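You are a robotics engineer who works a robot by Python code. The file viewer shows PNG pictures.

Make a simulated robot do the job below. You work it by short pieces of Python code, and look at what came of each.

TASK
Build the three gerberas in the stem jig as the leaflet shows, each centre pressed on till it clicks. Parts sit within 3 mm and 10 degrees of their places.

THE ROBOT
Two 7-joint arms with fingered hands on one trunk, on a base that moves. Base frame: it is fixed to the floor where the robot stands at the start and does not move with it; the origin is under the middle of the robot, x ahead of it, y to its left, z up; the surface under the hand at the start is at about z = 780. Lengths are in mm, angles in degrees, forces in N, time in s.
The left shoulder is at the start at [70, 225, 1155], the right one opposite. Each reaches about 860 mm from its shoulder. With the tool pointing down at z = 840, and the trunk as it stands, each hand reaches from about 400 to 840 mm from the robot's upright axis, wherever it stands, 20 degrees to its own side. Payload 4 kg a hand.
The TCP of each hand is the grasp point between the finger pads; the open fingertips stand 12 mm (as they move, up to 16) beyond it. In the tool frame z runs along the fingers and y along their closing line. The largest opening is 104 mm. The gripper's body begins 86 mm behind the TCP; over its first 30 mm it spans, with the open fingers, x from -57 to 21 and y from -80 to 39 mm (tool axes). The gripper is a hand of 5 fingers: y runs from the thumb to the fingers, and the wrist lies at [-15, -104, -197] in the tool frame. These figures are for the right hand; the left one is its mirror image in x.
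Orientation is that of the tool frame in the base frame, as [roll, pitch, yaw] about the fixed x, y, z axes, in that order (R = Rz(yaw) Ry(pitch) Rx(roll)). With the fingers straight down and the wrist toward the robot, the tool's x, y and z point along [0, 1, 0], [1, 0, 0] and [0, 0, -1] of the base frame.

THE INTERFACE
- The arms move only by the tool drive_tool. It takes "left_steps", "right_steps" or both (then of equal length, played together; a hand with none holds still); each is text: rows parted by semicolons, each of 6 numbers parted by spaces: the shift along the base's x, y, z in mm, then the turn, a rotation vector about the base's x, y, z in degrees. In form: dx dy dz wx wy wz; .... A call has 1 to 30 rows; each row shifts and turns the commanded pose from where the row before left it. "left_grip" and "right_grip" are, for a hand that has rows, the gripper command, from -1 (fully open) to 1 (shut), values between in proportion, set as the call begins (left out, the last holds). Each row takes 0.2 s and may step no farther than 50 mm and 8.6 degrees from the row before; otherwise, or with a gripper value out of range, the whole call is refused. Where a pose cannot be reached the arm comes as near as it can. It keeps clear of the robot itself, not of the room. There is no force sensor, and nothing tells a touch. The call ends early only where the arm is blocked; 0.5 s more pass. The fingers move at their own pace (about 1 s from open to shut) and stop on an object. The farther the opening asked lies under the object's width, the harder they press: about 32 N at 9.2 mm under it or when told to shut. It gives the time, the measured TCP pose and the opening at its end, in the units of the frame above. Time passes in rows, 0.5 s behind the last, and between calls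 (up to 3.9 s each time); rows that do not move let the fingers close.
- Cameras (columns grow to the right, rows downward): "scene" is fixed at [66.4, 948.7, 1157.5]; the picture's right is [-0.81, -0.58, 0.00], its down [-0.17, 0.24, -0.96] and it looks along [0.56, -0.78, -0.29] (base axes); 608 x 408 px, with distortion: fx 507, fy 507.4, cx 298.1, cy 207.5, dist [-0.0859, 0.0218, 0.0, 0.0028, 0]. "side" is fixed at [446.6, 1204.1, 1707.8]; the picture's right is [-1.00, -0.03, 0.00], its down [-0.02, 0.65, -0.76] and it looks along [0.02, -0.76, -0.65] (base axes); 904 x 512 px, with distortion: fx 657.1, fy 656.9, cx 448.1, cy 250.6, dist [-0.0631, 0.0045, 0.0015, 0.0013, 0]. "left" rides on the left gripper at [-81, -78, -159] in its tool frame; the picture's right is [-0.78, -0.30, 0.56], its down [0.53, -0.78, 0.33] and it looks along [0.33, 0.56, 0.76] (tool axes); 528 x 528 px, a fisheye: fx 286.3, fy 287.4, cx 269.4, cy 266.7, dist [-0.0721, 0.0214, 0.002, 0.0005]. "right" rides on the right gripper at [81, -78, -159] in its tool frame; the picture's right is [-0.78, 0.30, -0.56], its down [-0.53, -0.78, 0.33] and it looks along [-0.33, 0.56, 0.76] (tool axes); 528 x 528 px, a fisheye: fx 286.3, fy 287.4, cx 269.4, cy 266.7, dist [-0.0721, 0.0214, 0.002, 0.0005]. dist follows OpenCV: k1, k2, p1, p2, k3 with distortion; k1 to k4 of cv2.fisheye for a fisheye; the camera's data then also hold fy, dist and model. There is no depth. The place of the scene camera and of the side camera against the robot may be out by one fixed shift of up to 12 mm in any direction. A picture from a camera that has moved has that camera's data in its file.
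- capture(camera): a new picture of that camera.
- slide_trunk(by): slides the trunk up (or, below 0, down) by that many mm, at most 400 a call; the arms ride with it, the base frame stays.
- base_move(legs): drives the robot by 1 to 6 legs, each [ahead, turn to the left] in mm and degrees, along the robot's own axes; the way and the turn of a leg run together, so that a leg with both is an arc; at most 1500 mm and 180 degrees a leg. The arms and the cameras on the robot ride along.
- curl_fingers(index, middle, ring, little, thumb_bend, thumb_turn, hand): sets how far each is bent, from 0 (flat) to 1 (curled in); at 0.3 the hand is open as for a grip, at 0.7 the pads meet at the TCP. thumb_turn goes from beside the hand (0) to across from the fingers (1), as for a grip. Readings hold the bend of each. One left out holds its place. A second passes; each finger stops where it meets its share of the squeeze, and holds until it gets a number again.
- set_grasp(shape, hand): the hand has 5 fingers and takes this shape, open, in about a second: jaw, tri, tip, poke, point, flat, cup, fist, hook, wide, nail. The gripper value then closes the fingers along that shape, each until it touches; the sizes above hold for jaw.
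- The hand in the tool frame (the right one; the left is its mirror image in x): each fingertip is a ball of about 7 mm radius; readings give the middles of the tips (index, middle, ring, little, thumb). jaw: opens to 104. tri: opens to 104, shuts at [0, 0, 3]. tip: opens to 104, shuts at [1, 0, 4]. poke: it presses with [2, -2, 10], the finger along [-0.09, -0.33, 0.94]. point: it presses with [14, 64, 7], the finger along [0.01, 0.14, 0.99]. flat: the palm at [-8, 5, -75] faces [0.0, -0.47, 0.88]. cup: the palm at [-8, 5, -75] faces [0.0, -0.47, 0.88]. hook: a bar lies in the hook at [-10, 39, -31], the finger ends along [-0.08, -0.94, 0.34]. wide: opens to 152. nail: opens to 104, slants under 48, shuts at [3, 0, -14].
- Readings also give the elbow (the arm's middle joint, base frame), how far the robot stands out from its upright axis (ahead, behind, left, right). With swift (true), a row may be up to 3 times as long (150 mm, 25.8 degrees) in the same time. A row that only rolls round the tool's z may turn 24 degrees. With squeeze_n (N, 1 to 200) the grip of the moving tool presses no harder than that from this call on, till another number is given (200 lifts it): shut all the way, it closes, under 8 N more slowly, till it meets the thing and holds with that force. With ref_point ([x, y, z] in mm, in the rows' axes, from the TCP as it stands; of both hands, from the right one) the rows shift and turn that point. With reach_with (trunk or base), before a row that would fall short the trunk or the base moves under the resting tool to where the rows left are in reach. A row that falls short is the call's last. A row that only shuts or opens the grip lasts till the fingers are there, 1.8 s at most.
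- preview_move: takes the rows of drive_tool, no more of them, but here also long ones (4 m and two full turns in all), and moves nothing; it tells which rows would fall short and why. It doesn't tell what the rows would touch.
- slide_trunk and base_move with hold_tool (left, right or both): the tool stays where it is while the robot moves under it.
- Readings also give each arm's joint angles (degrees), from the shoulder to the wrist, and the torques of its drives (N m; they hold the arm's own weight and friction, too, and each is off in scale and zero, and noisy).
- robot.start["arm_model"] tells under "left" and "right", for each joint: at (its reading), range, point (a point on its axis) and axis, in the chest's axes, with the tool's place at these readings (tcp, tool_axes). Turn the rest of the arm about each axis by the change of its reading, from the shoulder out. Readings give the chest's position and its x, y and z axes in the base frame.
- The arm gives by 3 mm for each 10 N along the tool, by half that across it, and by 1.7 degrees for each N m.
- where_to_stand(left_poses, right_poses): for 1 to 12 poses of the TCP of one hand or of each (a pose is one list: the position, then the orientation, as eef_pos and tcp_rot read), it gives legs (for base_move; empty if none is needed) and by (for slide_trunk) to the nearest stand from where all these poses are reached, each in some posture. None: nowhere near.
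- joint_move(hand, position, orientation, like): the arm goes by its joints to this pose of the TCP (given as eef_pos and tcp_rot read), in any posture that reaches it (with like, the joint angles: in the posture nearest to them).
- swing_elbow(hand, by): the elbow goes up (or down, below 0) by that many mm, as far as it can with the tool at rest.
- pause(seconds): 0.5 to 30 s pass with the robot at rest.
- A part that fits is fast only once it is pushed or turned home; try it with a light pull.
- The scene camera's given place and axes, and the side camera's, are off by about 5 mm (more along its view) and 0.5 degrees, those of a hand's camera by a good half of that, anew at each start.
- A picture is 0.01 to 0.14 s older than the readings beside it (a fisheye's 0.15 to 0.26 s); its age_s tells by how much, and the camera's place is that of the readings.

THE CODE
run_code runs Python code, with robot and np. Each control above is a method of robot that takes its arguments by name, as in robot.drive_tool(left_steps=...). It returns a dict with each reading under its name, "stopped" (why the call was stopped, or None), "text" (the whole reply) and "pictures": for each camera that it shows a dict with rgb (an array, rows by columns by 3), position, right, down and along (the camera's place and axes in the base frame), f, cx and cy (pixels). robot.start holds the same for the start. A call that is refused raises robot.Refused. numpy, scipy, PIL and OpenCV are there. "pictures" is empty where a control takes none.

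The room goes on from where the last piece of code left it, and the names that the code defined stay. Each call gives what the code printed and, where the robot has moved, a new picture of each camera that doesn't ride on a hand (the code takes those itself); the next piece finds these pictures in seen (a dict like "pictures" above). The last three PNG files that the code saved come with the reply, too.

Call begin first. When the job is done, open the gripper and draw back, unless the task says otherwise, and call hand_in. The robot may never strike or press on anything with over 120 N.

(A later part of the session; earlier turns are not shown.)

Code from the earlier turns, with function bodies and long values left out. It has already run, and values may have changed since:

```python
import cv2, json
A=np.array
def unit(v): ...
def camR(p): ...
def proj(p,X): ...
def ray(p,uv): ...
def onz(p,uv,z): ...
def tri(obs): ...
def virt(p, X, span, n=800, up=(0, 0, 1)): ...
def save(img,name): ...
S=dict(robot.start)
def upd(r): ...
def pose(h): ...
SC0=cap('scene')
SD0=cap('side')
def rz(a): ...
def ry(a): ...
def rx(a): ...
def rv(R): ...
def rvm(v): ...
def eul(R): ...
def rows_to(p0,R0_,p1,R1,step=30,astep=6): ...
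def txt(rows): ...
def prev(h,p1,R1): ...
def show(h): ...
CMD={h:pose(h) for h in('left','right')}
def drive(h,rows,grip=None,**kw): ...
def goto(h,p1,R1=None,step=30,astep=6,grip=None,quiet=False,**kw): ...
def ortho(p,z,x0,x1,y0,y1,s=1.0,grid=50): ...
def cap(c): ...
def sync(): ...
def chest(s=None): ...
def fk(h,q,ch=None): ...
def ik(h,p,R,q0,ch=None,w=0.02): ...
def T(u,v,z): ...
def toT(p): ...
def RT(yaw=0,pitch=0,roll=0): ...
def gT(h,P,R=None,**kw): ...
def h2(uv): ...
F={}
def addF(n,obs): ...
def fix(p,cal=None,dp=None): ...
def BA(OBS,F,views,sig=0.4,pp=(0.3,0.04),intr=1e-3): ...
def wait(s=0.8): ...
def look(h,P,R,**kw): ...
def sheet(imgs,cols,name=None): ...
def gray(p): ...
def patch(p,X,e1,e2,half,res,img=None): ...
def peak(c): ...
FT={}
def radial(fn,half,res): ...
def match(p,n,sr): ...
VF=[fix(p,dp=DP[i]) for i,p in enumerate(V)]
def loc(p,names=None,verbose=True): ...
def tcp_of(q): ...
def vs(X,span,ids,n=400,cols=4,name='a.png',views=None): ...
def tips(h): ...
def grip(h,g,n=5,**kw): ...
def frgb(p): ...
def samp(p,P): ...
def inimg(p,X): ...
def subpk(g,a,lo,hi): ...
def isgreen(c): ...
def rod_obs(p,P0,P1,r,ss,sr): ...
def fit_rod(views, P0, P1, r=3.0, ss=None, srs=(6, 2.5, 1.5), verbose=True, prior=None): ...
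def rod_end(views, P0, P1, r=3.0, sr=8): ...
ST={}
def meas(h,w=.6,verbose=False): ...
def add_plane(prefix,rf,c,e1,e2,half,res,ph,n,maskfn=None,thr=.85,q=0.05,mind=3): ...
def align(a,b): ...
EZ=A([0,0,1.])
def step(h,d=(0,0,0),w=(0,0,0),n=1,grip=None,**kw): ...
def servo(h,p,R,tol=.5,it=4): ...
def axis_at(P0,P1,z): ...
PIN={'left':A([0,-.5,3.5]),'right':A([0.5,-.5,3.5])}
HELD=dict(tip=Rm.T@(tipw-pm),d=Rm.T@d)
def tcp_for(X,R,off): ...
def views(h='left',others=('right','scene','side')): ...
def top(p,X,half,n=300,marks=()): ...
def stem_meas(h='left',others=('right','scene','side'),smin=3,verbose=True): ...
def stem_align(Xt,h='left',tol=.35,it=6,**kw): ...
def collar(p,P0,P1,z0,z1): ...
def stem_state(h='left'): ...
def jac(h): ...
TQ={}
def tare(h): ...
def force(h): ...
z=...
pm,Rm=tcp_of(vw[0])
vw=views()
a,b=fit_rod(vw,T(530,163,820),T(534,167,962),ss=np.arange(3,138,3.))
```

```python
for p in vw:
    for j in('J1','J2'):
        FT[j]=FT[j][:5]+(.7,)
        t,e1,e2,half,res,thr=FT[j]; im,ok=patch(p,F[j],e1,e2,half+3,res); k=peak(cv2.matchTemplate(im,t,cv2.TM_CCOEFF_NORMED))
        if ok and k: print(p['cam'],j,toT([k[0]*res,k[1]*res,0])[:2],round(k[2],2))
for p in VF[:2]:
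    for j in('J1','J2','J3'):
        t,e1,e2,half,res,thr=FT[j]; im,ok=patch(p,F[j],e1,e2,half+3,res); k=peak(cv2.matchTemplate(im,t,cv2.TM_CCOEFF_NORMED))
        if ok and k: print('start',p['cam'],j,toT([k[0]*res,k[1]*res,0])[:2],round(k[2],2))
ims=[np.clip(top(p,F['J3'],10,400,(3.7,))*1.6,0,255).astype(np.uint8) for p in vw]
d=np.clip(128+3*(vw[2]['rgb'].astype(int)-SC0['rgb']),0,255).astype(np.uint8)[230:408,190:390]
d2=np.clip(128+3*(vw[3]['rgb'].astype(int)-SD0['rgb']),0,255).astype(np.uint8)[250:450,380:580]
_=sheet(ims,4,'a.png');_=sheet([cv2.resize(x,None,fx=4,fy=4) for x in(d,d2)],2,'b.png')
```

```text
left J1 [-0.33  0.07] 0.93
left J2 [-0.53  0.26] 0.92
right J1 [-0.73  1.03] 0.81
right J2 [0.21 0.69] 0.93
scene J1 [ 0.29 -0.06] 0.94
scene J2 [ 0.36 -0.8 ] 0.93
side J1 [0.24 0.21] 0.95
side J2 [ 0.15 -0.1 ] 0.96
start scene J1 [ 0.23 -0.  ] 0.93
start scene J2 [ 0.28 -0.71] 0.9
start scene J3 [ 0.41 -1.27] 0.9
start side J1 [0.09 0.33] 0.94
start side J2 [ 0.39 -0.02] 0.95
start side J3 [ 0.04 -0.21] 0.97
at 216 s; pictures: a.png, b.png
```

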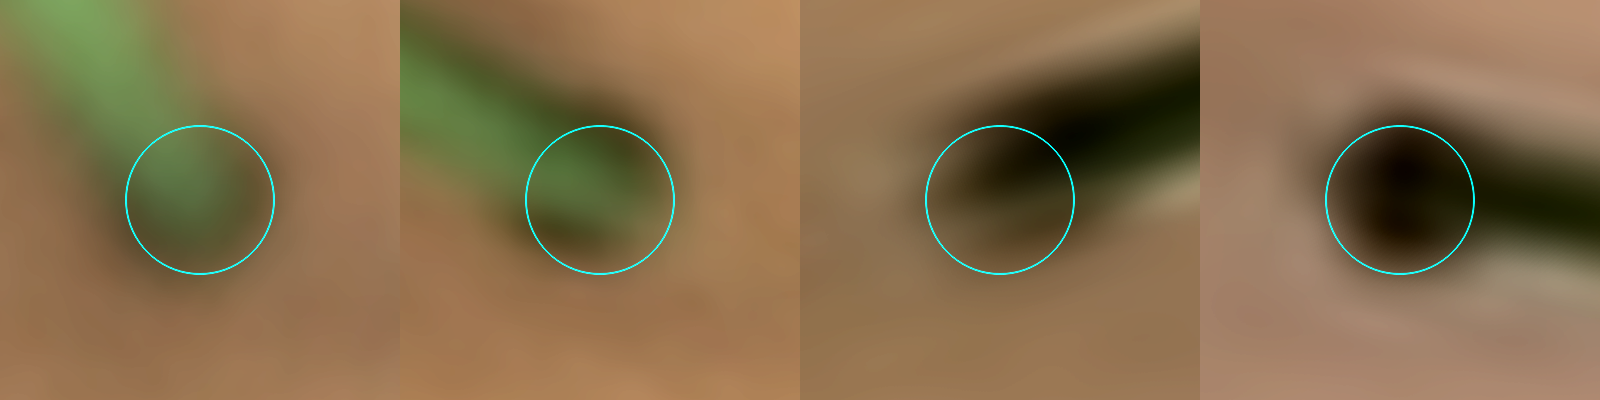

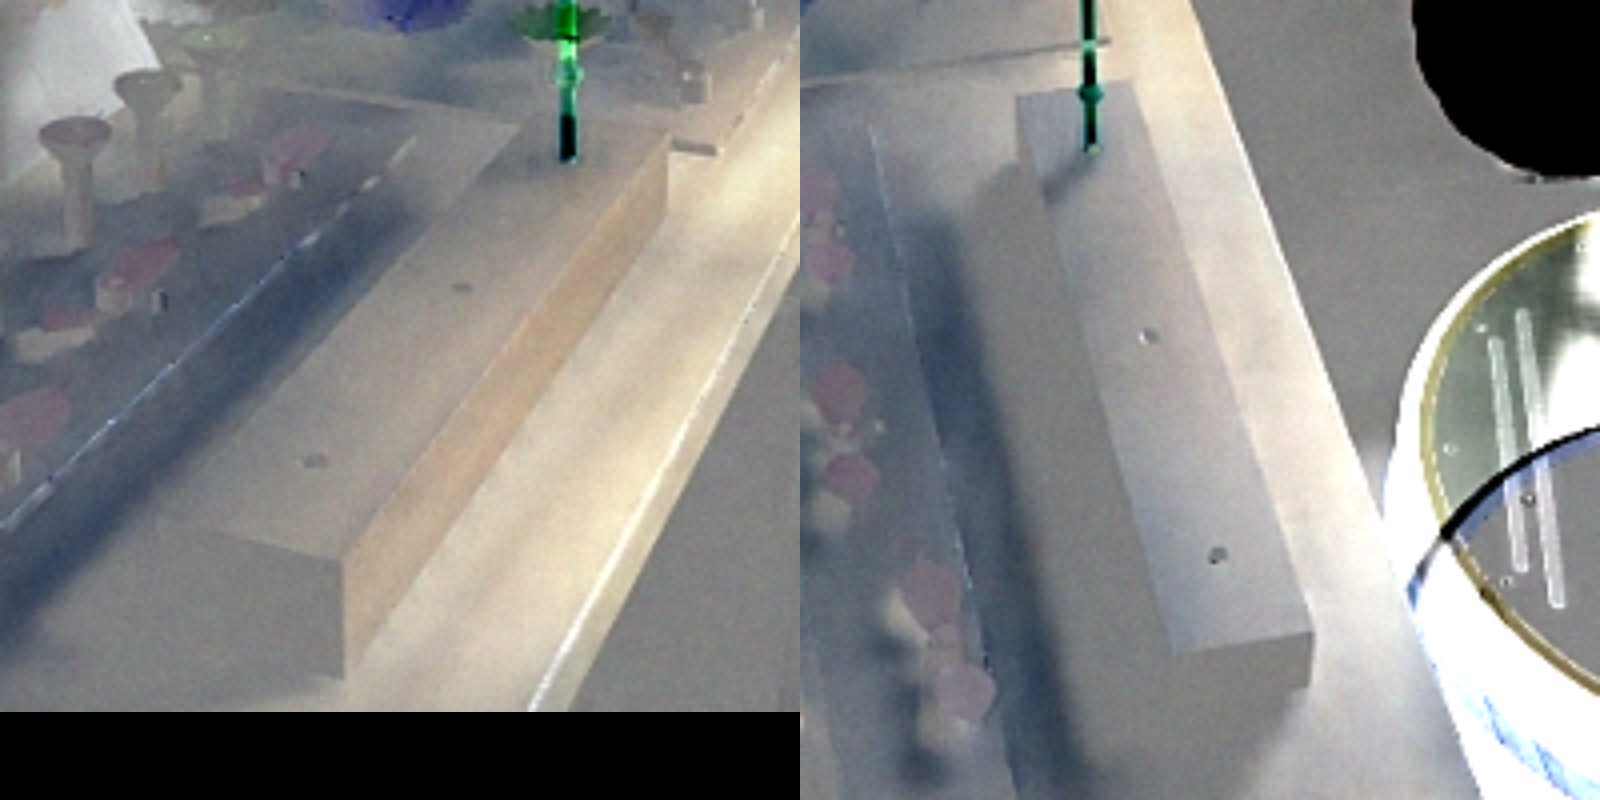

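```python
upd(robot.set_grasp(shape='jaw',hand='left')); grip('left',.55)
Rg=RT(-15); PJ=A([2.3,-1.5,3.5]); G=axis_at(a,b,944); pg=G-Rg@PJ
servo('left',pg+[0,0,35],Rg,tol=1) if np.linalg.norm(pose('left')[0]-pg-[0,0,35])<7 else (goto('left',pg+[0,0,35],Rg),servo('left',pg+[0,0,35],Rg,tol=1))
step('left',(0,0,-35),n=3); servo('left',pg,Rg,tol=.8,it=2)
grip('left',1,n=5,squeeze_n=8)
def stemfit(vw,j,zmax=940,guess=None,**kw):
    g=guess if guess is not None else (F[j]*[1,1,0]+[0,0,820],F[j]*[1,1,0]+[0,0,958])
    return fit_rod(vw,*g,ss=np.arange(3,zmax-820,3.),srs=(8,3,1.5),**kw)
vw=views(); a,b=stemfit(vw,'J3'); pm,Rm=tcp_of(vw[0]); print(Rm.T@(axis_at(a,b,pm[2]-3.5)-pm))
step('left',(T(529,162.5,0)-b)*[.9,.9,0],n=3)
vw=views(); a,b=stemfit(vw,'J3'); pm,Rm=tcp_of(vw[0]); print(Rm.T@(axis_at(a,b,pm[2]-3.5)-pm),toT(pm))
tare('left')
for i in range(5):
    step('left',(0,0,-1.5),n=2); f=force('left'); print(toT(pose('left')[0]),f,S['left_opening'])
    if f[2]>9: break
vw=views(); a,b=stemfit(vw,'J3'); pm,Rm=tcp_of(vw[0]); print(Rm.T@(axis_at(a,b,pm[2]-3.5)-pm),toT(pm),tips('left'))
print([(p['cam'],collar(p,a,b,840,870)) for p in vw])
_=sheet([virt(p,X,70,400) for X in(pm,F['J3']+[0,0,20]) for p in vw],4,'a.png')
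```

```text
left open 22.4 bend [0.6, 0.61, 0.61, 0.61, 0.61, 1.0] tips [[-6.3, 18.3, 4.1], [10.6, 19.3, 3.7], [27.5, 19.9, 0.4], [43.0, 22.3, -12.3], [0.9, -20.4, 2.9]]
left pos [481.8 286.4 984.4] err [0.84 0.65 1.9 ] rerr [-0.  -0.1 -0. ] open 22.4
  servo [ 0.69  0.44 -1.16] [0.11 0.35 0.03] 33
  servo [ 0.71  0.18 -0.14] [ 0.03 -0.11  0.03] 34
  servo [0.81 0.47 0.25] [ 0.02 -0.14 -0.02] 37
  servo [-0.3   0.24  0.45] [ 0.01 -0.1  -0.01] 37
left open 0.1 bend [0.71, 0.71, 0.72, 0.72, 0.7, 1.0] tips [[-6.3, 0.6, 3.8], [11.2, 5.4, 3.3], [28.0, -0.1, 0.3], [41.8, 3.0, -12.5], [0.6, -5.9, 3.1]]
  rod [530.16 163.04 820.  ] [535.97 167.65 958.  ] | left n24 -0.06 w5.4; right n17 +0.08 w6.2; scene n16 +0.06 w5.5; side n11 +0.40 w5.2
[3.24 2.18 3.49]
  rod [530.26 162.02 820.  ] [533.92 161.66 958.  ] | left n19 -0.05 w5.3; right n15 +0.06 w6.1; scene n15 +0.09 w5.3; side n10 -0.06 w5.0
[2.94 4.38 3.49] [528.56 159.99 947.45]
[527.84 159.66 948.2 ] [-1.01  0.14  0.87] 0.1
[528.37 160.56 944.5 ] [-1.13 -1.88 -0.27] 0.1
[528.47 160.54 942.2 ] [ 0.11 -0.41 -0.04] 0.1
[528.93 159.91 941.7 ] [-1.35 -1.15  0.11] 0.1
[527.89 160.27 940.6 ] [-1.14  0.22  0.86] 0.1
  rod [530.25 162.15 820.  ] [535.01 160.12 958.  ] | left n18 -0.03 w5.3; right n13 +0.04 w6.1; scene n9 +0.10 w5.6; side n8 +0.02 w5.2
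[1.69 6.1  3.49] [527.94 160.39 939.87] [[ -5.7  -1.9   2.8]
 [ 10.6   3.    2.7]
 [ 27.1  -1.    0. ]
 [ 41.8   3.  -12.5]
 [  1.8  -2.9   2.3]]
[('left', np.float64(857.75)), ('right', np.float64(858.0)), ('scene', np.float64(859.0)), ('side', np.float64(860.0))]
at 233 s; pictures: scene, side, a.png
```

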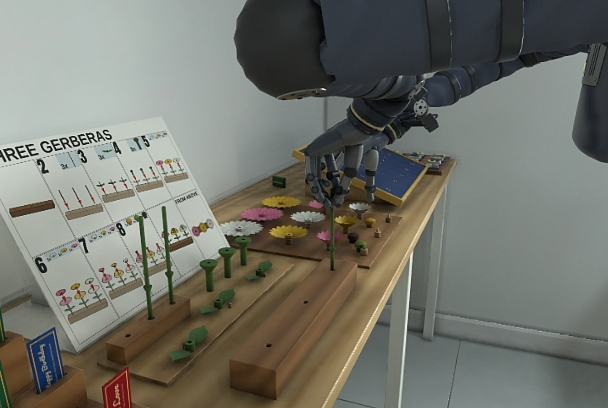

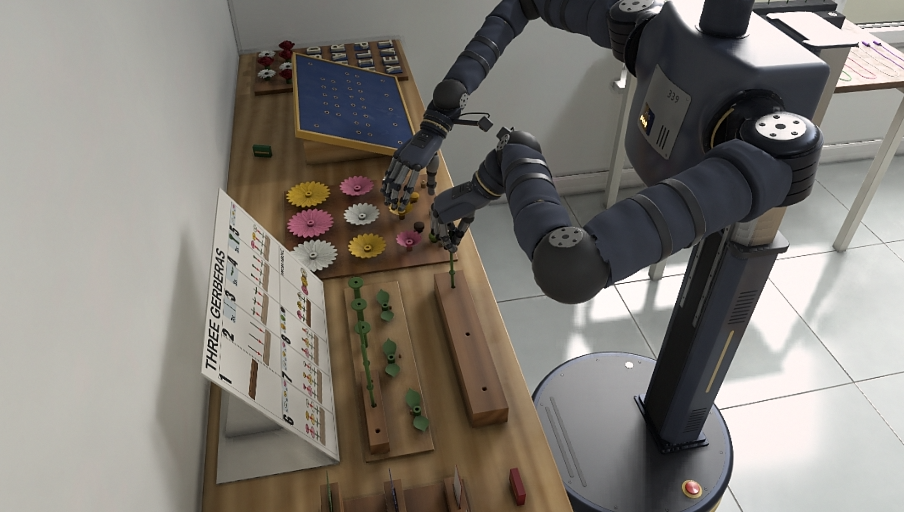

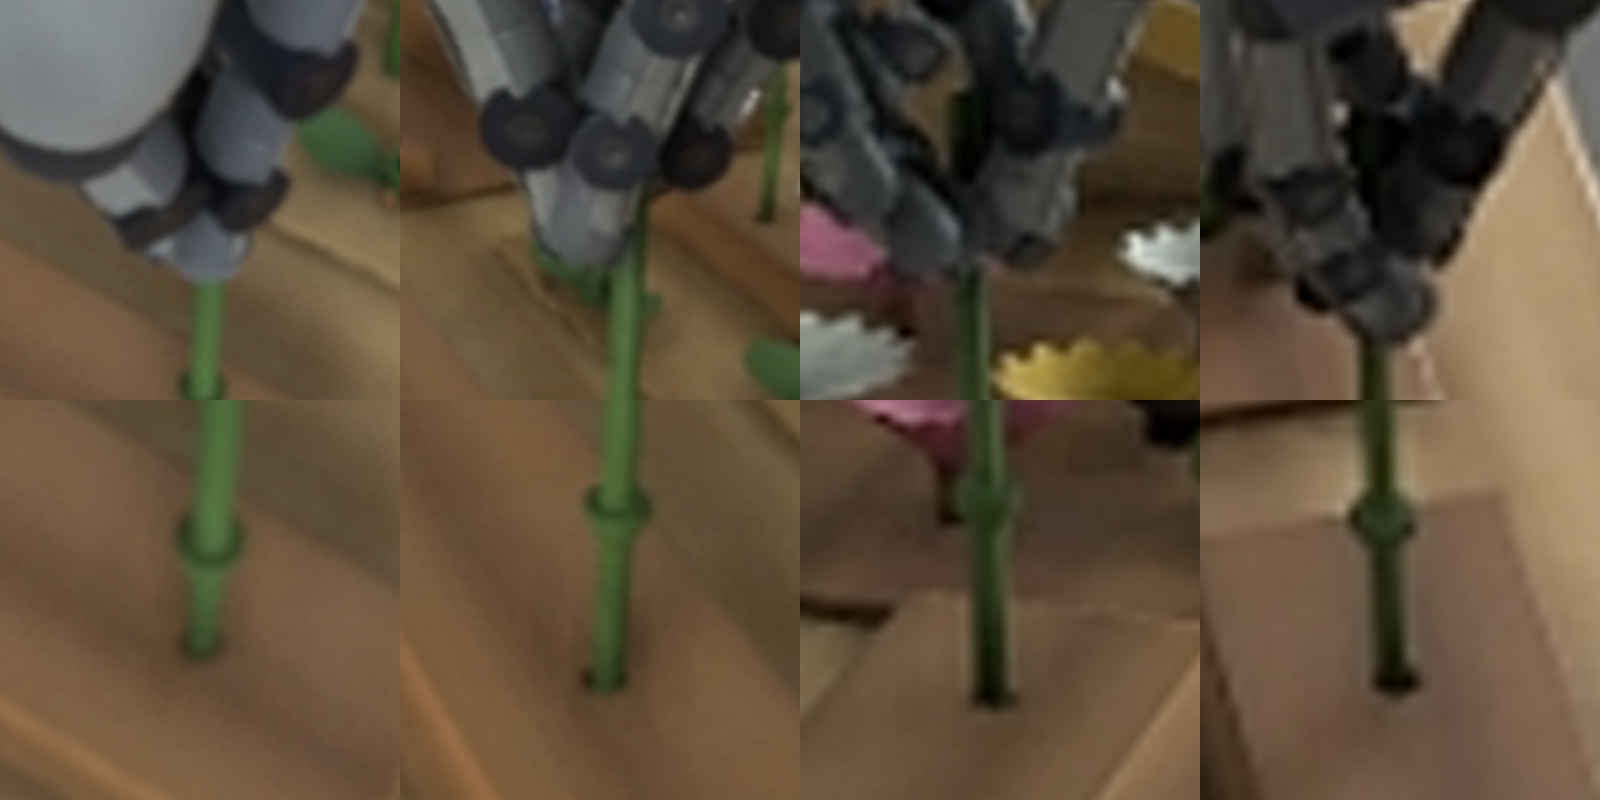

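```python
grip('left',.55,n=5); step('left',(0,0,50),n=4)
upd(robot.set_grasp(shape='poke',hand='left')); wait(.5); print(tips('left'))
vw=views(); a,b=stemfit(vw,'J3',955); print(rod_end(vw,a,b))
ti=A([-2.,0,3.3]); print(tips('left')[0])
pm,Rm=tcp_of(vw[0])
_=sheet([virt(p,pm-[0,0,15],90,400) for p in vw],4,'a.png')
```

```text
left open 23.8 bend [0.62, 0.61, 0.61, 0.61, 0.61, 1.0] tips [[-5.6, 17.8, 3.9], [12.1, 18.8, 3.5], [28.1, 19.6, -0.1], [42.7, 20.8, -11.8], [-0.3, -20.2, 3.1]]
[[ -1.8   1.    2.7]
 [  8.8  -4.2 -46.5]
 [ 24.7  -6.8 -54.6]
 [ 37.   -9.3 -62.1]
 [ -6.1  -3.3 -40.8]]
  rod [530.2  163.52 820.  ] [533.93 167.05 958.  ] | left n33 -0.11 w5.3; right n15 +0.36 w6.2; scene n23 +0.36 w5.5; side n17 -0.07 w5.5
[('left', np.float64(0.42), np.float64(1.43)), ('right', np.float64(-0.76), np.float64(0.27)), ('scene', np.float64(1.06), np.float64(0.27))]
[-2.2  0.3  2.5]
at 239 s; pictures: scene, side, a.png
```

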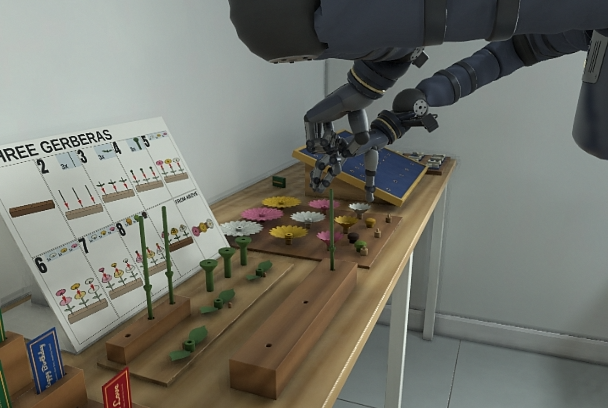

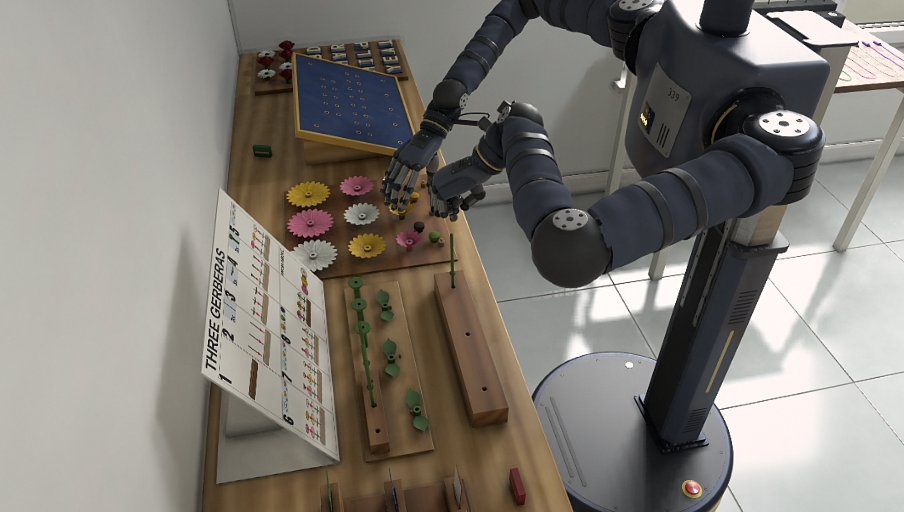

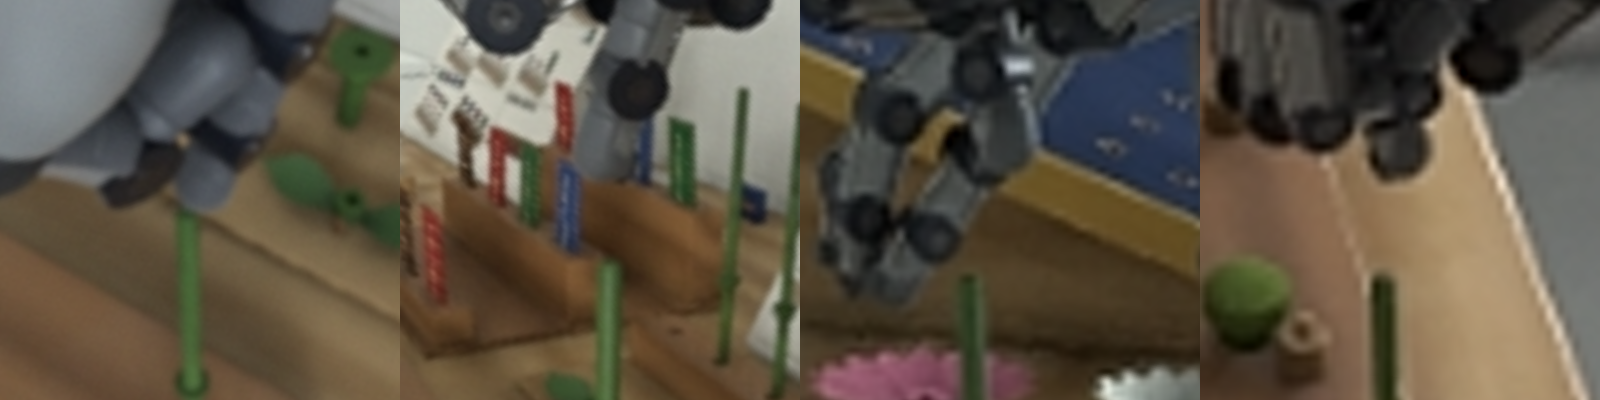

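```python
ti=A([-2.,0.5,3]); pg=b+[0,0,9.5]-Rg@ti
goto('left',CMD['left'][0]+(pg+[0,0,5]-pm),Rg); servo('left',pg,Rg,tol=.6)
tare('left')
for i in range(9):
    step('left',(0,0,-1.2),n=2); f=force('left'); print(toT(pose('left')[0]),f,tips('left')[0])
    if f[2]>8: break
vw=views(); a,b=stemfit(vw,'J3',950); pm,Rm=tcp_of(vw[0]); print(toT(pm))
print([(p['cam'],collar(p,a,b,840,870)) for p in vw])
_=sheet([virt(p,X,70,400) for X in(pm-[0,0,10],F['J3']+[0,0,20]) for p in vw],4,'a.png')
```

```text
left pos [479.5 290.1 974.3] err [-0.84 -0.93 -0.16] rerr [0.  0.2 0.1] open 0.0
  servo [ 0.07 -0.   -4.75] [ 0.02 -0.13 -0.01] 36
  servo [-0.48  0.3   0.41] [0.04 0.37 0.02] 36
  servo [-0.32 -0.2   0.51] [0.04 0.36 0.01] 36
  servo [ 0.74 -0.01 -0.35] [-0.07 -0.32  0.01] 36
[532.93 169.64 970.9 ] [-1.16  0.85  1.57] [-2.2  0.3  2.5]
[533.85 170.04 969.  ] [-0.77  0.62  1.01] [-2.2  0.3  2.5]
[533.88 169.72 968.8 ] [ 0.14 -1.    1.9 ] [-2.2  0.3  2.5]
[533.09 168.16 966.9 ] [-0.64  0.38  1.77] [-1.6 -0.9  3.5]
[533.3  168.63 966.6 ] [-0.41 -0.1   2.71] [-1.6 -0.9  3.5]
[534.18 168.41 967.7 ] [ 0.04 -0.87  6.51] [-2.6  1.6  2.8]
[533.79 168.92 966.4 ] [-1.56  1.5   8.62] [-2.2  1.2  3.4]
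  rod [529.38 163.57 820.  ] [529.73 168.75 958.  ] | left n27 -0.03 w5.5; right n18 -0.04 w6.2; scene n32 +0.06 w5.4; side n21 -0.20 w5.6
[533.19 169.18 965.54]
[('left', np.float64(856.75)), ('right', np.float64(856.75)), ('scene', np.float64(858.5)), ('side', np.float64(859.25))]
at 249 s; pictures: scene, side, a.png
```

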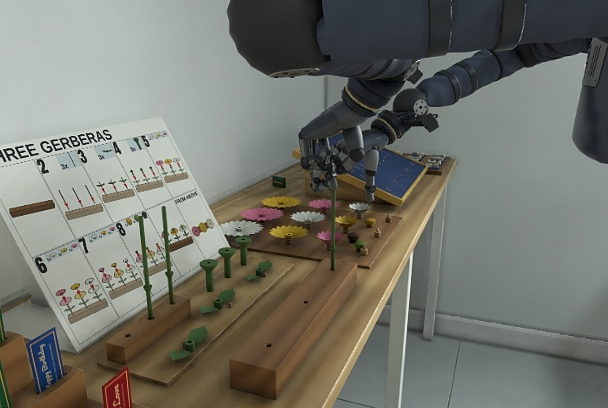

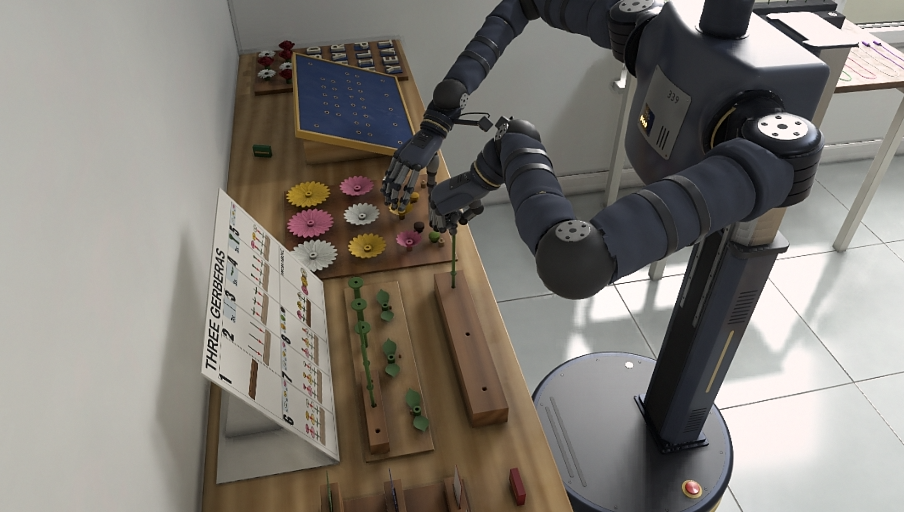

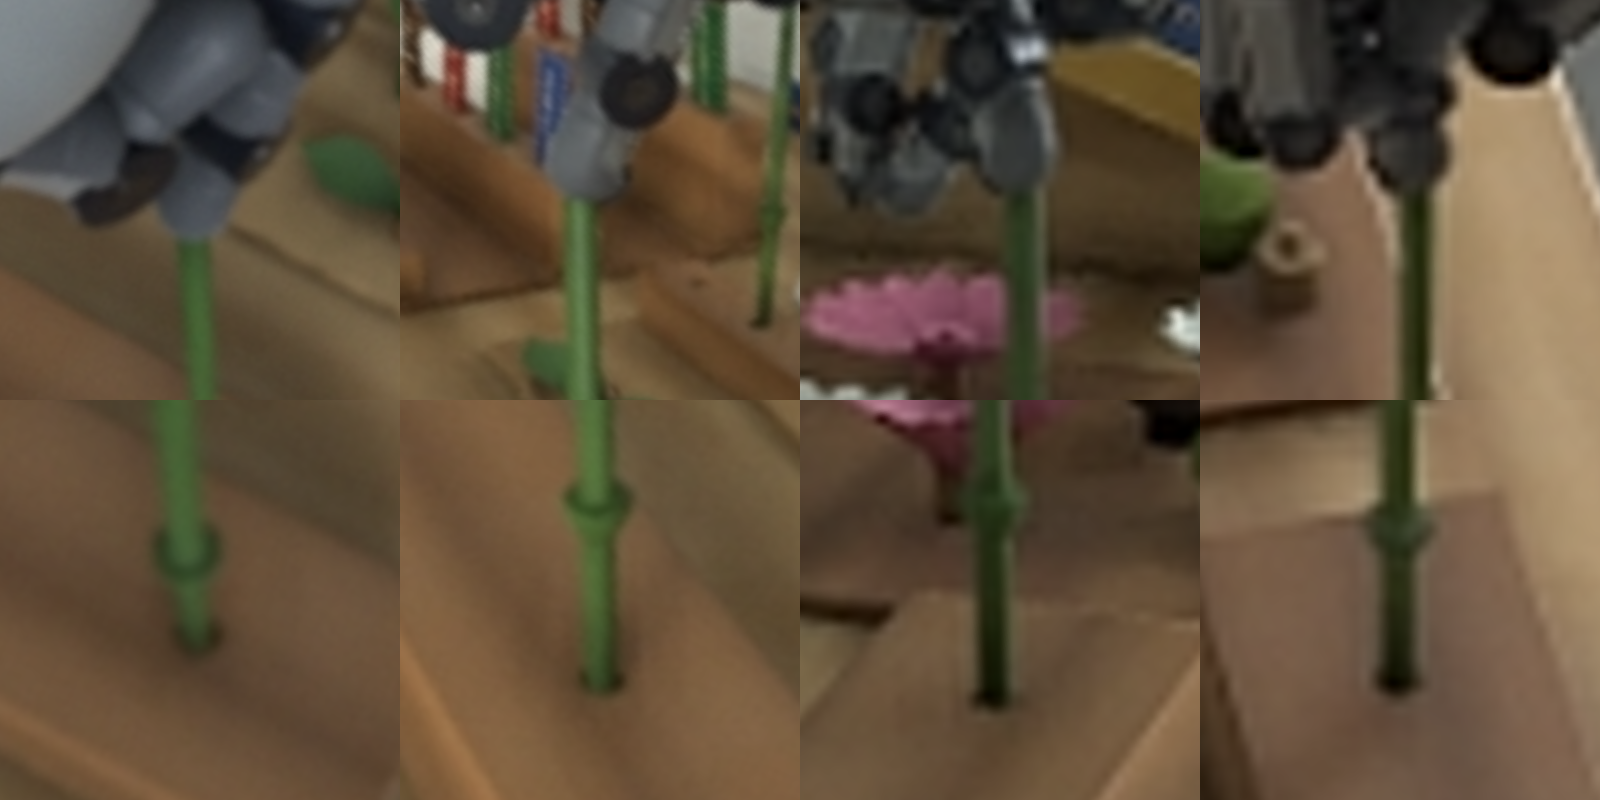

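```python
step('left',(0,0,6),n=3); step('left',(0,0,50),n=3)
vw=views(); a,b=stemfit(vw,'J3',955); print(rod_end(vw,a,b))
upd(robot.set_grasp(shape='tip',hand='left')); grip('left',.55)
PIN['left']=A([-.8,-2,3.5])
def pick_stem(k):
    P0,P1=ST[k]; Rg=align(EZ,P1-P0)@RT(0); G=axis_at(P0,P1,946); pg=G-Rg@PIN['left']
    goto('left',pg+[0,0,70],Rg); goto('left',pg+[0,0,35],Rg)
    q,pm,Rm=servo('left',pg+[0,0,35],Rg,tol=1)
    step('left',(0,0,-35),n=3)
    q,pm,Rm=servo('left',pg,Rg,tol=.55,it=4)
    grip('left',1,n=6,squeeze_n=5)
    vw=views(); a,b=fit_rod(vw[:3],P0,P1,ss=np.arange(3,125,3.)); pm,Rm=tcp_of(vw[0]); print('in pinch',Rm.T@(axis_at(a,b,pm[2]-3.5)-pm),tips('left')[[0,4]])
    tipw=axis_at(a,b,791.2); z0=pm[2]
    step('left',(0,0,45),n=5)
    vw=views(); pm,Rm=tcp_of(vw[0]); dz=pm[2]-z0
    a,b=fit_rod(vw[:3],tipw+[0,0,dz],b+[0,0,dz],ss=np.arange(3,145,3.),srs=(14,4,1.5))
    HELD['tip']=Rm.T@(a-pm); HELD['d']=Rm.T@unit(a-b)
    print(HELD,'in pinch',Rm.T@(axis_at(a,b,pm[2]-3.5)-pm),tips('left')[[0,4]],S['left_opening'])
    _=sheet([virt(p,X,80,400) for X in(pm,a) for p in vw],4,'a.png')
pick_stem('2')
```

```text
rod [530.1 163.1 820. ] [534.09 167.34 958.  ] | left n30 -0.15 w5.1; right n15 +0.21 w6.0; scene n19 +0.20 w5.6; side n25 +0.08 w5.5
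[('left', np.float64(2.13), np.float64(1.75)), ('right', np.float64(-0.73), np.float64(0.27))]
left open 22.3 bend [0.6, 0.93, 0.95, 0.96, 0.62, 1.0] tips [[-0.3, 19.1, 4.1], [8.8, -4.0, -47.3], [24.7, -6.8, -54.6], [36.7, -7.8, -62.6], [0.4, -18.9, 3.2]]
left pos [ 605.9  556.1 1018.5] err [-0.74 -1.01 -0.97] rerr [-0.03 -0.03  0.23] open 22.6
left pos [606.8 555.7 983.9] err [ 0.16 -1.41 -0.57] rerr [-0.03 -0.03  0.23] open 22.6
  servo [ 1.15  0.76 -0.01] [-0.03  0.23 -0.16] 39
  servo [ 0.07  0.48 -0.09] [-0.04  0.24 -0.16] 39
  servo [ 0.28  0.61 -0.65] [-0.04  0.27 -0.15] 37
  servo [-0.33 -0.59 -0.57] [ 0.24 -0.15  0.35] 36
  servo [0.19 0.05 0.93] [-0.17 -0.07 -0.02] 36
  servo [-0.04 -0.08 -0.3 ] [-0.17 -0.08 -0.03] 36
left open 0.0 bend [0.67, 0.99, 1.0, 1.0, 0.7, 1.0] tips [[-0.4, 8.0, 3.7], [7.8, -1.7, -56.5], [25.4, -6.6, -64.2], [36.9, -5.8, -68.2], [-0.4, -8.6, 3.3]]
  rod [713.98 403.13 812.62] [720.88 397.53 955.71] | left n23 -0.01 w6.0; right n22 +0.04 w6.2; scene n36 +0.02 w5.6
in pinch [-1.1  -0.13  3.47] [[-0.4  8.   3.7]
 [-0.4 -8.6  3.3]]
  rod [706.96 403.21 836.79] [ 720.72  398.81 1001.3 ] | left n39 -0.09 w5.9; right n38 +0.15 w5.8; scene n43 +0.02 w5.6
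{'tip': array([ -2.27,  -8.83, 158.83]), 'd': array([-0.01, -0.05,  1.  ])} in pinch [-0.65 -0.39  3.49] [[-0.4  8.   3.7]
 [-0.4 -8.6  3.3]] 0.0
at 270 s; pictures: scene, side, a.png
```

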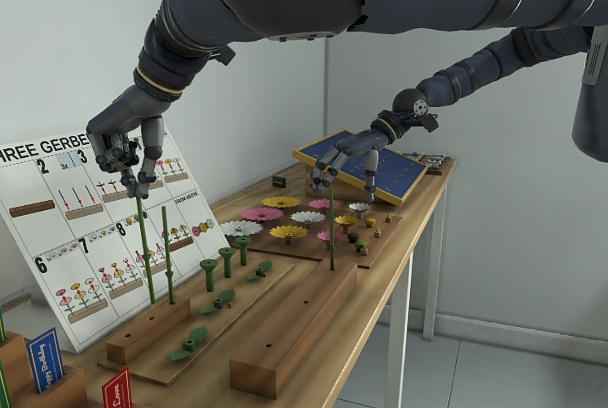

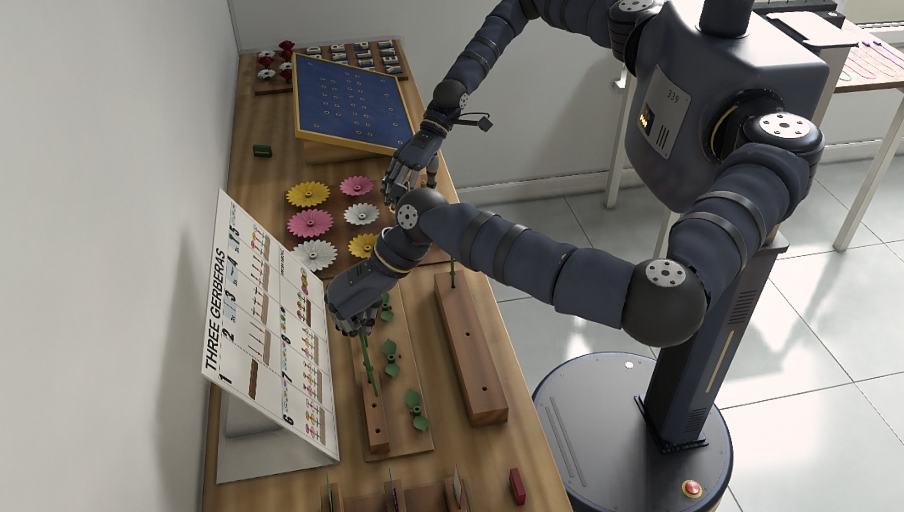

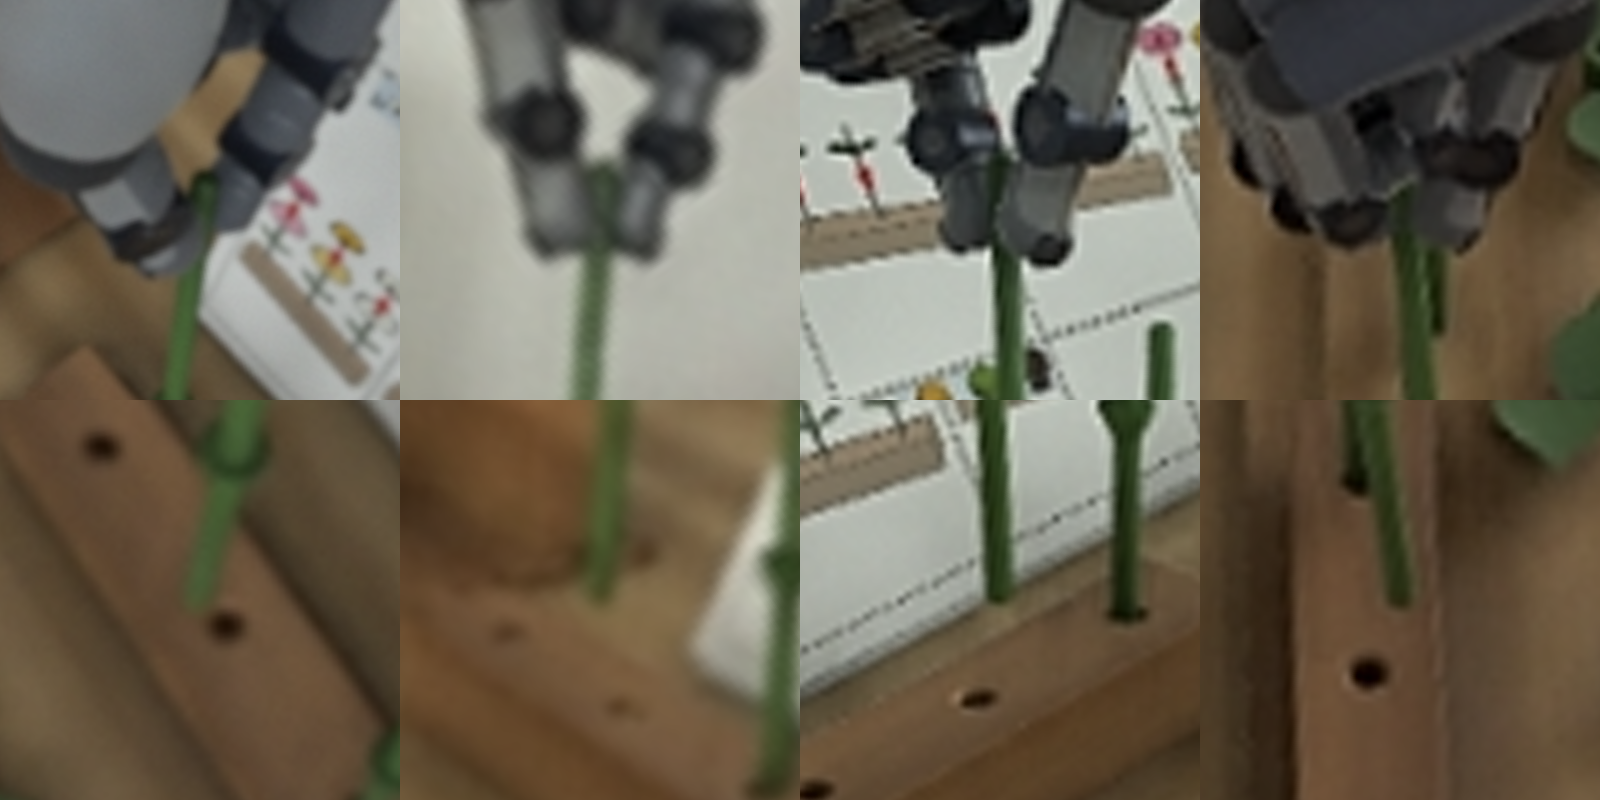

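```python
def place_stem(j,yaw):
    Xj=F[j]+T(.5,.3,0)
    Rp=align(RT(yaw)@HELD['d'],-EZ)@RT(yaw)
    t0=toT(CMD['left'][0]+CMD['left'][1]@HELD['tip'])
    goto('left',tcp_for(T(t0[0]-40,t0[1],860),Rp,HELD['tip']),Rp,step=15,astep=3)
    goto('left',tcp_for(Xj+[0,0,35],Rp,HELD['tip']),Rp,step=20)
    goto('left',tcp_for(Xj+[0,0,14],Rp,HELD['tip']),Rp,step=12)
    stem_align(Xj+[0,0,8],tol=.8,it=3); vw=stem_align(Xj+[0,0,3],tol=.5,it=4)
    print('pinch',HELD['tip']-HELD['d']*(HELD['tip'][2]-3.5))
    tare('left'); step('left',(0,0,-8),n=5); f=force('left'); print(f)
    vw=stem_state()
    _=sheet([virt(p,F[j]+[0,0,25],90,400) for p in vw],4,'a.png')
place_stem('J2',-5)
```

```text
left pos [ 553.   549.2 1019.1] err [-1.46 -0.09  0.01] rerr [-0.08 -0.1  -0.02] open 0.0
left pos [ 445.2  403.5 1013.3] err [-1.3  -0.78 -0.14] rerr [-0.08 -0.1  -0.02] open 0.0
left pos [446.3 403.8 990.6] err [-0.2  -0.48 -1.84] rerr [-0.28 -0.13 -0.02] open 0.0
  rod [530.61 287.74 831.91] [527.64 286.45 981.91] | left n39 -0.07 w5.9; right n29 +0.23 w5.9; scene n34 +0.08 w5.4; side n39 +0.04 w5.4
  tip err [-1.82 -0.38 -4.55] tilt [-0.49  1.13  0.  ] open 0.0
  rod [529.5  288.5  828.35] [528.6  287.77 978.35] | left n40 -0.05 w5.8; right n22 +0.36 w5.8; scene n35 +0.06 w5.5; side n33 +0.04 w5.3
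  tip err [-0.71 -1.14 -1.  ] tilt [-0.28  0.34  0.  ] open 0.0
  rod [529.46 287.12 827.6 ] [528.27 286.29 977.6 ] | left n38 -0.08 w6.0; right n26 +0.33 w5.8; scene n36 +0.11 w5.1; side n24 -0.01 w5.4
  tip err [-0.67  0.24 -0.25] tilt [-0.32  0.45  0.  ] open 0.0
  rod [529.4  287.03 827.53] [528.24 285.98 977.52] | left n38 -0.07 w5.9; right n26 +0.20 w5.9; scene n34 +0.07 w5.2; side n28 +0.11 w5.3
  tip err [-0.61  0.33 -5.17] tilt [-0.4   0.44  0.  ] open 0.0
  rod [529.07 288.69 821.93] [529.   288.43 971.93] | left n34 -0.11 w5.8; right n21 +0.35 w6.0; scene n34 +0.07 w5.3; side n26 -0.09 w5.5
  tip err [-0.28 -1.33  0.42] tilt [-0.1   0.03  0.  ] open 0.0
  rod [528.37 287.17 822.92] [528.25 286.74 972.92] | left n38 -0.09 w5.9; right n25 +0.26 w5.9; scene n33 +0.09 w5.2; side n33 +0.10 w5.3
  tip err [ 0.42  0.19 -0.56] tilt [-0.16  0.05  0.  ] open 0.0
pinch [-0.83 -0.44  3.59]
[ 1.42 -1.14 -0.97]
  rod [529.12 287.71 814.64] [528.28 286.43 964.64] | left n36 -0.06 w5.8; right n19 +0.39 w6.1; scene n33 +0.09 w5.0; side n31 +0.02 w5.3
tcp [528.71 287.37 973.75] collar-tip [('left', np.float64(64.0)), ('right', np.float64(66.7)), ('scene', np.float64(68.2)), ('side', np.float64(68.2))] tipz 814.6 tq [15.2, 0.82, 5.38, 1.05, -0.69, 0.05, 0.02]
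at 283 s; pictures: scene, side, a.png
```

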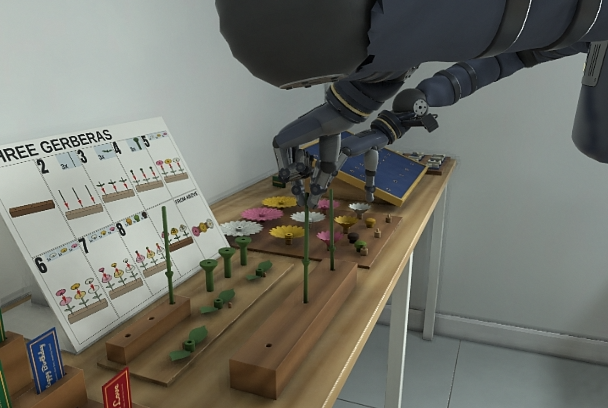

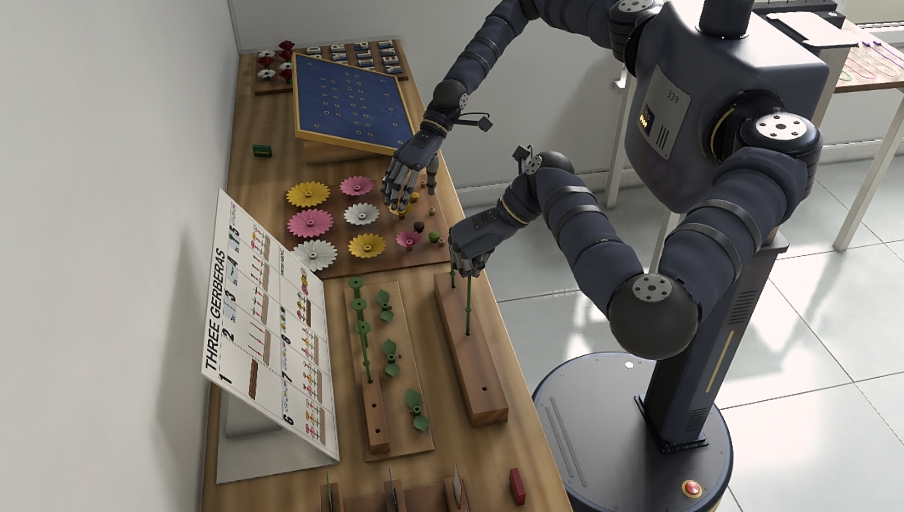

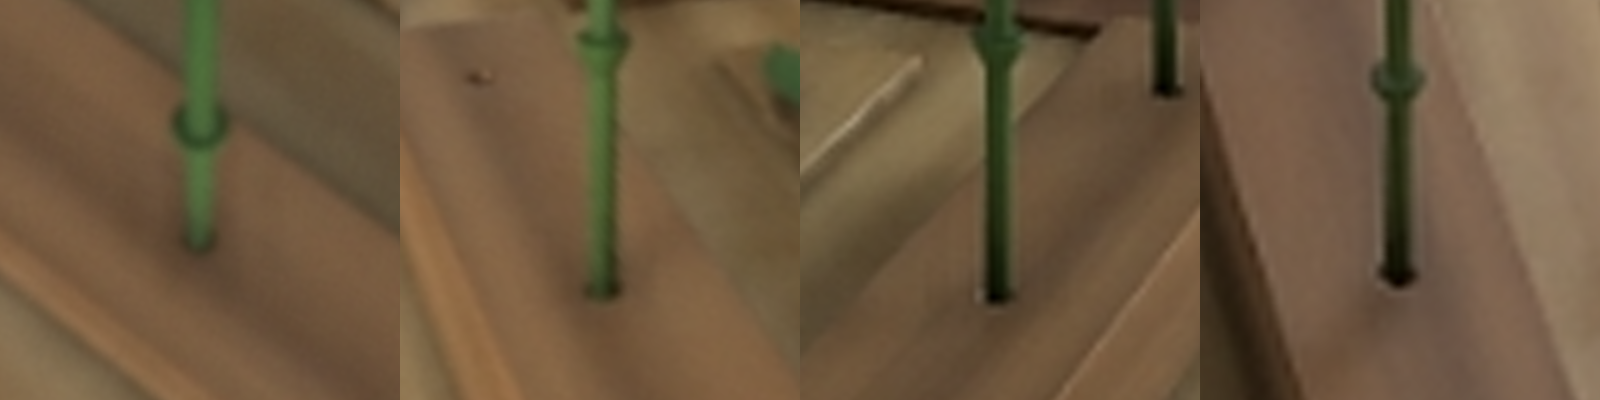

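```python
def finish_stem(j):
    pm,Rm=meas('left',0)[1:]; tz=(pm+Rm@HELD['tip'])[2]
    step('left',(0,0,790.8-tz),n=8); print(force('left'))
    vw=stem_state()
    grip('left',.55,n=5); step('left',(0,0,45),n=4)
    vw=views(); a,b=stemfit(vw,j,955); print(rod_end(vw,a,b)); return a,b
STEM={'J3':(a,b)}
STEM['J2']=finish_stem('J2')
pick_stem('3')
```

```text
[ 1.08  0.61 -0.65]
  rod [529.17 287.69 791.28] [528.65 286.68 941.27] | left n27 -0.04 w5.7; right n11 +0.25 w6.4; scene n22 +0.03 w4.9; side n30 -0.03 w5.4
tcp [528.81 287.23 950.38] collar-tip [('left', np.float64(67.8)), ('right', np.float64(67.0)), ('scene', np.float64(67.8)), ('side', np.float64(68.0))] tipz 791.3 tq [15.5, 0.93, 5.33, 1.41, -0.67, 0.04, -0.01]
left open 24.9 bend [0.6, 0.93, 0.95, 0.96, 0.61, 1.0] tips [[-0.2, 19.3, 2.9], [9.3, -3.7, -46.6], [24.9, -6.7, -55.4], [36.3, -8.5, -61.9], [-0.3, -20.2, 2.7]]
  rod [529.28 288.08 820.  ] [527.82 288.63 958.  ] | left n32 -0.12 w5.9; right n15 +0.20 w6.3; scene n28 +0.08 w5.1; side n36 -0.05 w5.3
[('left', np.float64(1.84), np.float64(1.65))]
left pos [ 618.2  508.4 1017.2] err [-0.37 -0.3  -2.26] rerr [-0.27  0.18 -0.06] open 24.9
left pos [616.7 508.2 983.7] err [-1.87 -0.5  -0.76] rerr [-0.25  0.09  0.03] open 24.9
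  servo [1.88 0.68 1.32] [0.17 0.11 0.03] 44
  servo [-0.24  0.03 -0.75] [0.18 0.13 0.03] 44
  servo [-0.36 -0.35 -0.17] [0.19 0.13 0.03] 42
left open 0.9 bend [0.68, 0.97, 1.0, 1.0, 0.69, 1.0] tips [[-0.8, 7.9, 4.0], [9.1, -2.9, -54.1], [25.0, -6.6, -62.7], [36.1, -7.0, -66.3], [0.0, -8.7, 2.5]]
  rod [714.28 352.45 812.39] [720.4  346.79 956.72] | left n27 -0.07 w5.8; right n34 +0.07 w5.7; scene n32 +0.06 w5.6
in pinch [-2.25 -1.15  3.47] [[-0.8  7.9  4. ]
 [ 0.  -8.7  2.5]]
  rod [705.98 353.27 836.08] [ 720.93  347.1  1001.6 ] | left n41 -0.06 w5.8; right n45 +0.09 w5.8; scene n40 +0.02 w5.4
{'tip': array([ -1.92, -10.03, 158.87]), 'd': array([ 0.  , -0.06,  1.  ])} in pinch [-2.16 -0.9   3.46] [[-0.8  7.9  4. ]
 [ 0.  -8.7  2.5]] 1.0
at 300 s; pictures: scene, side, a.png
```

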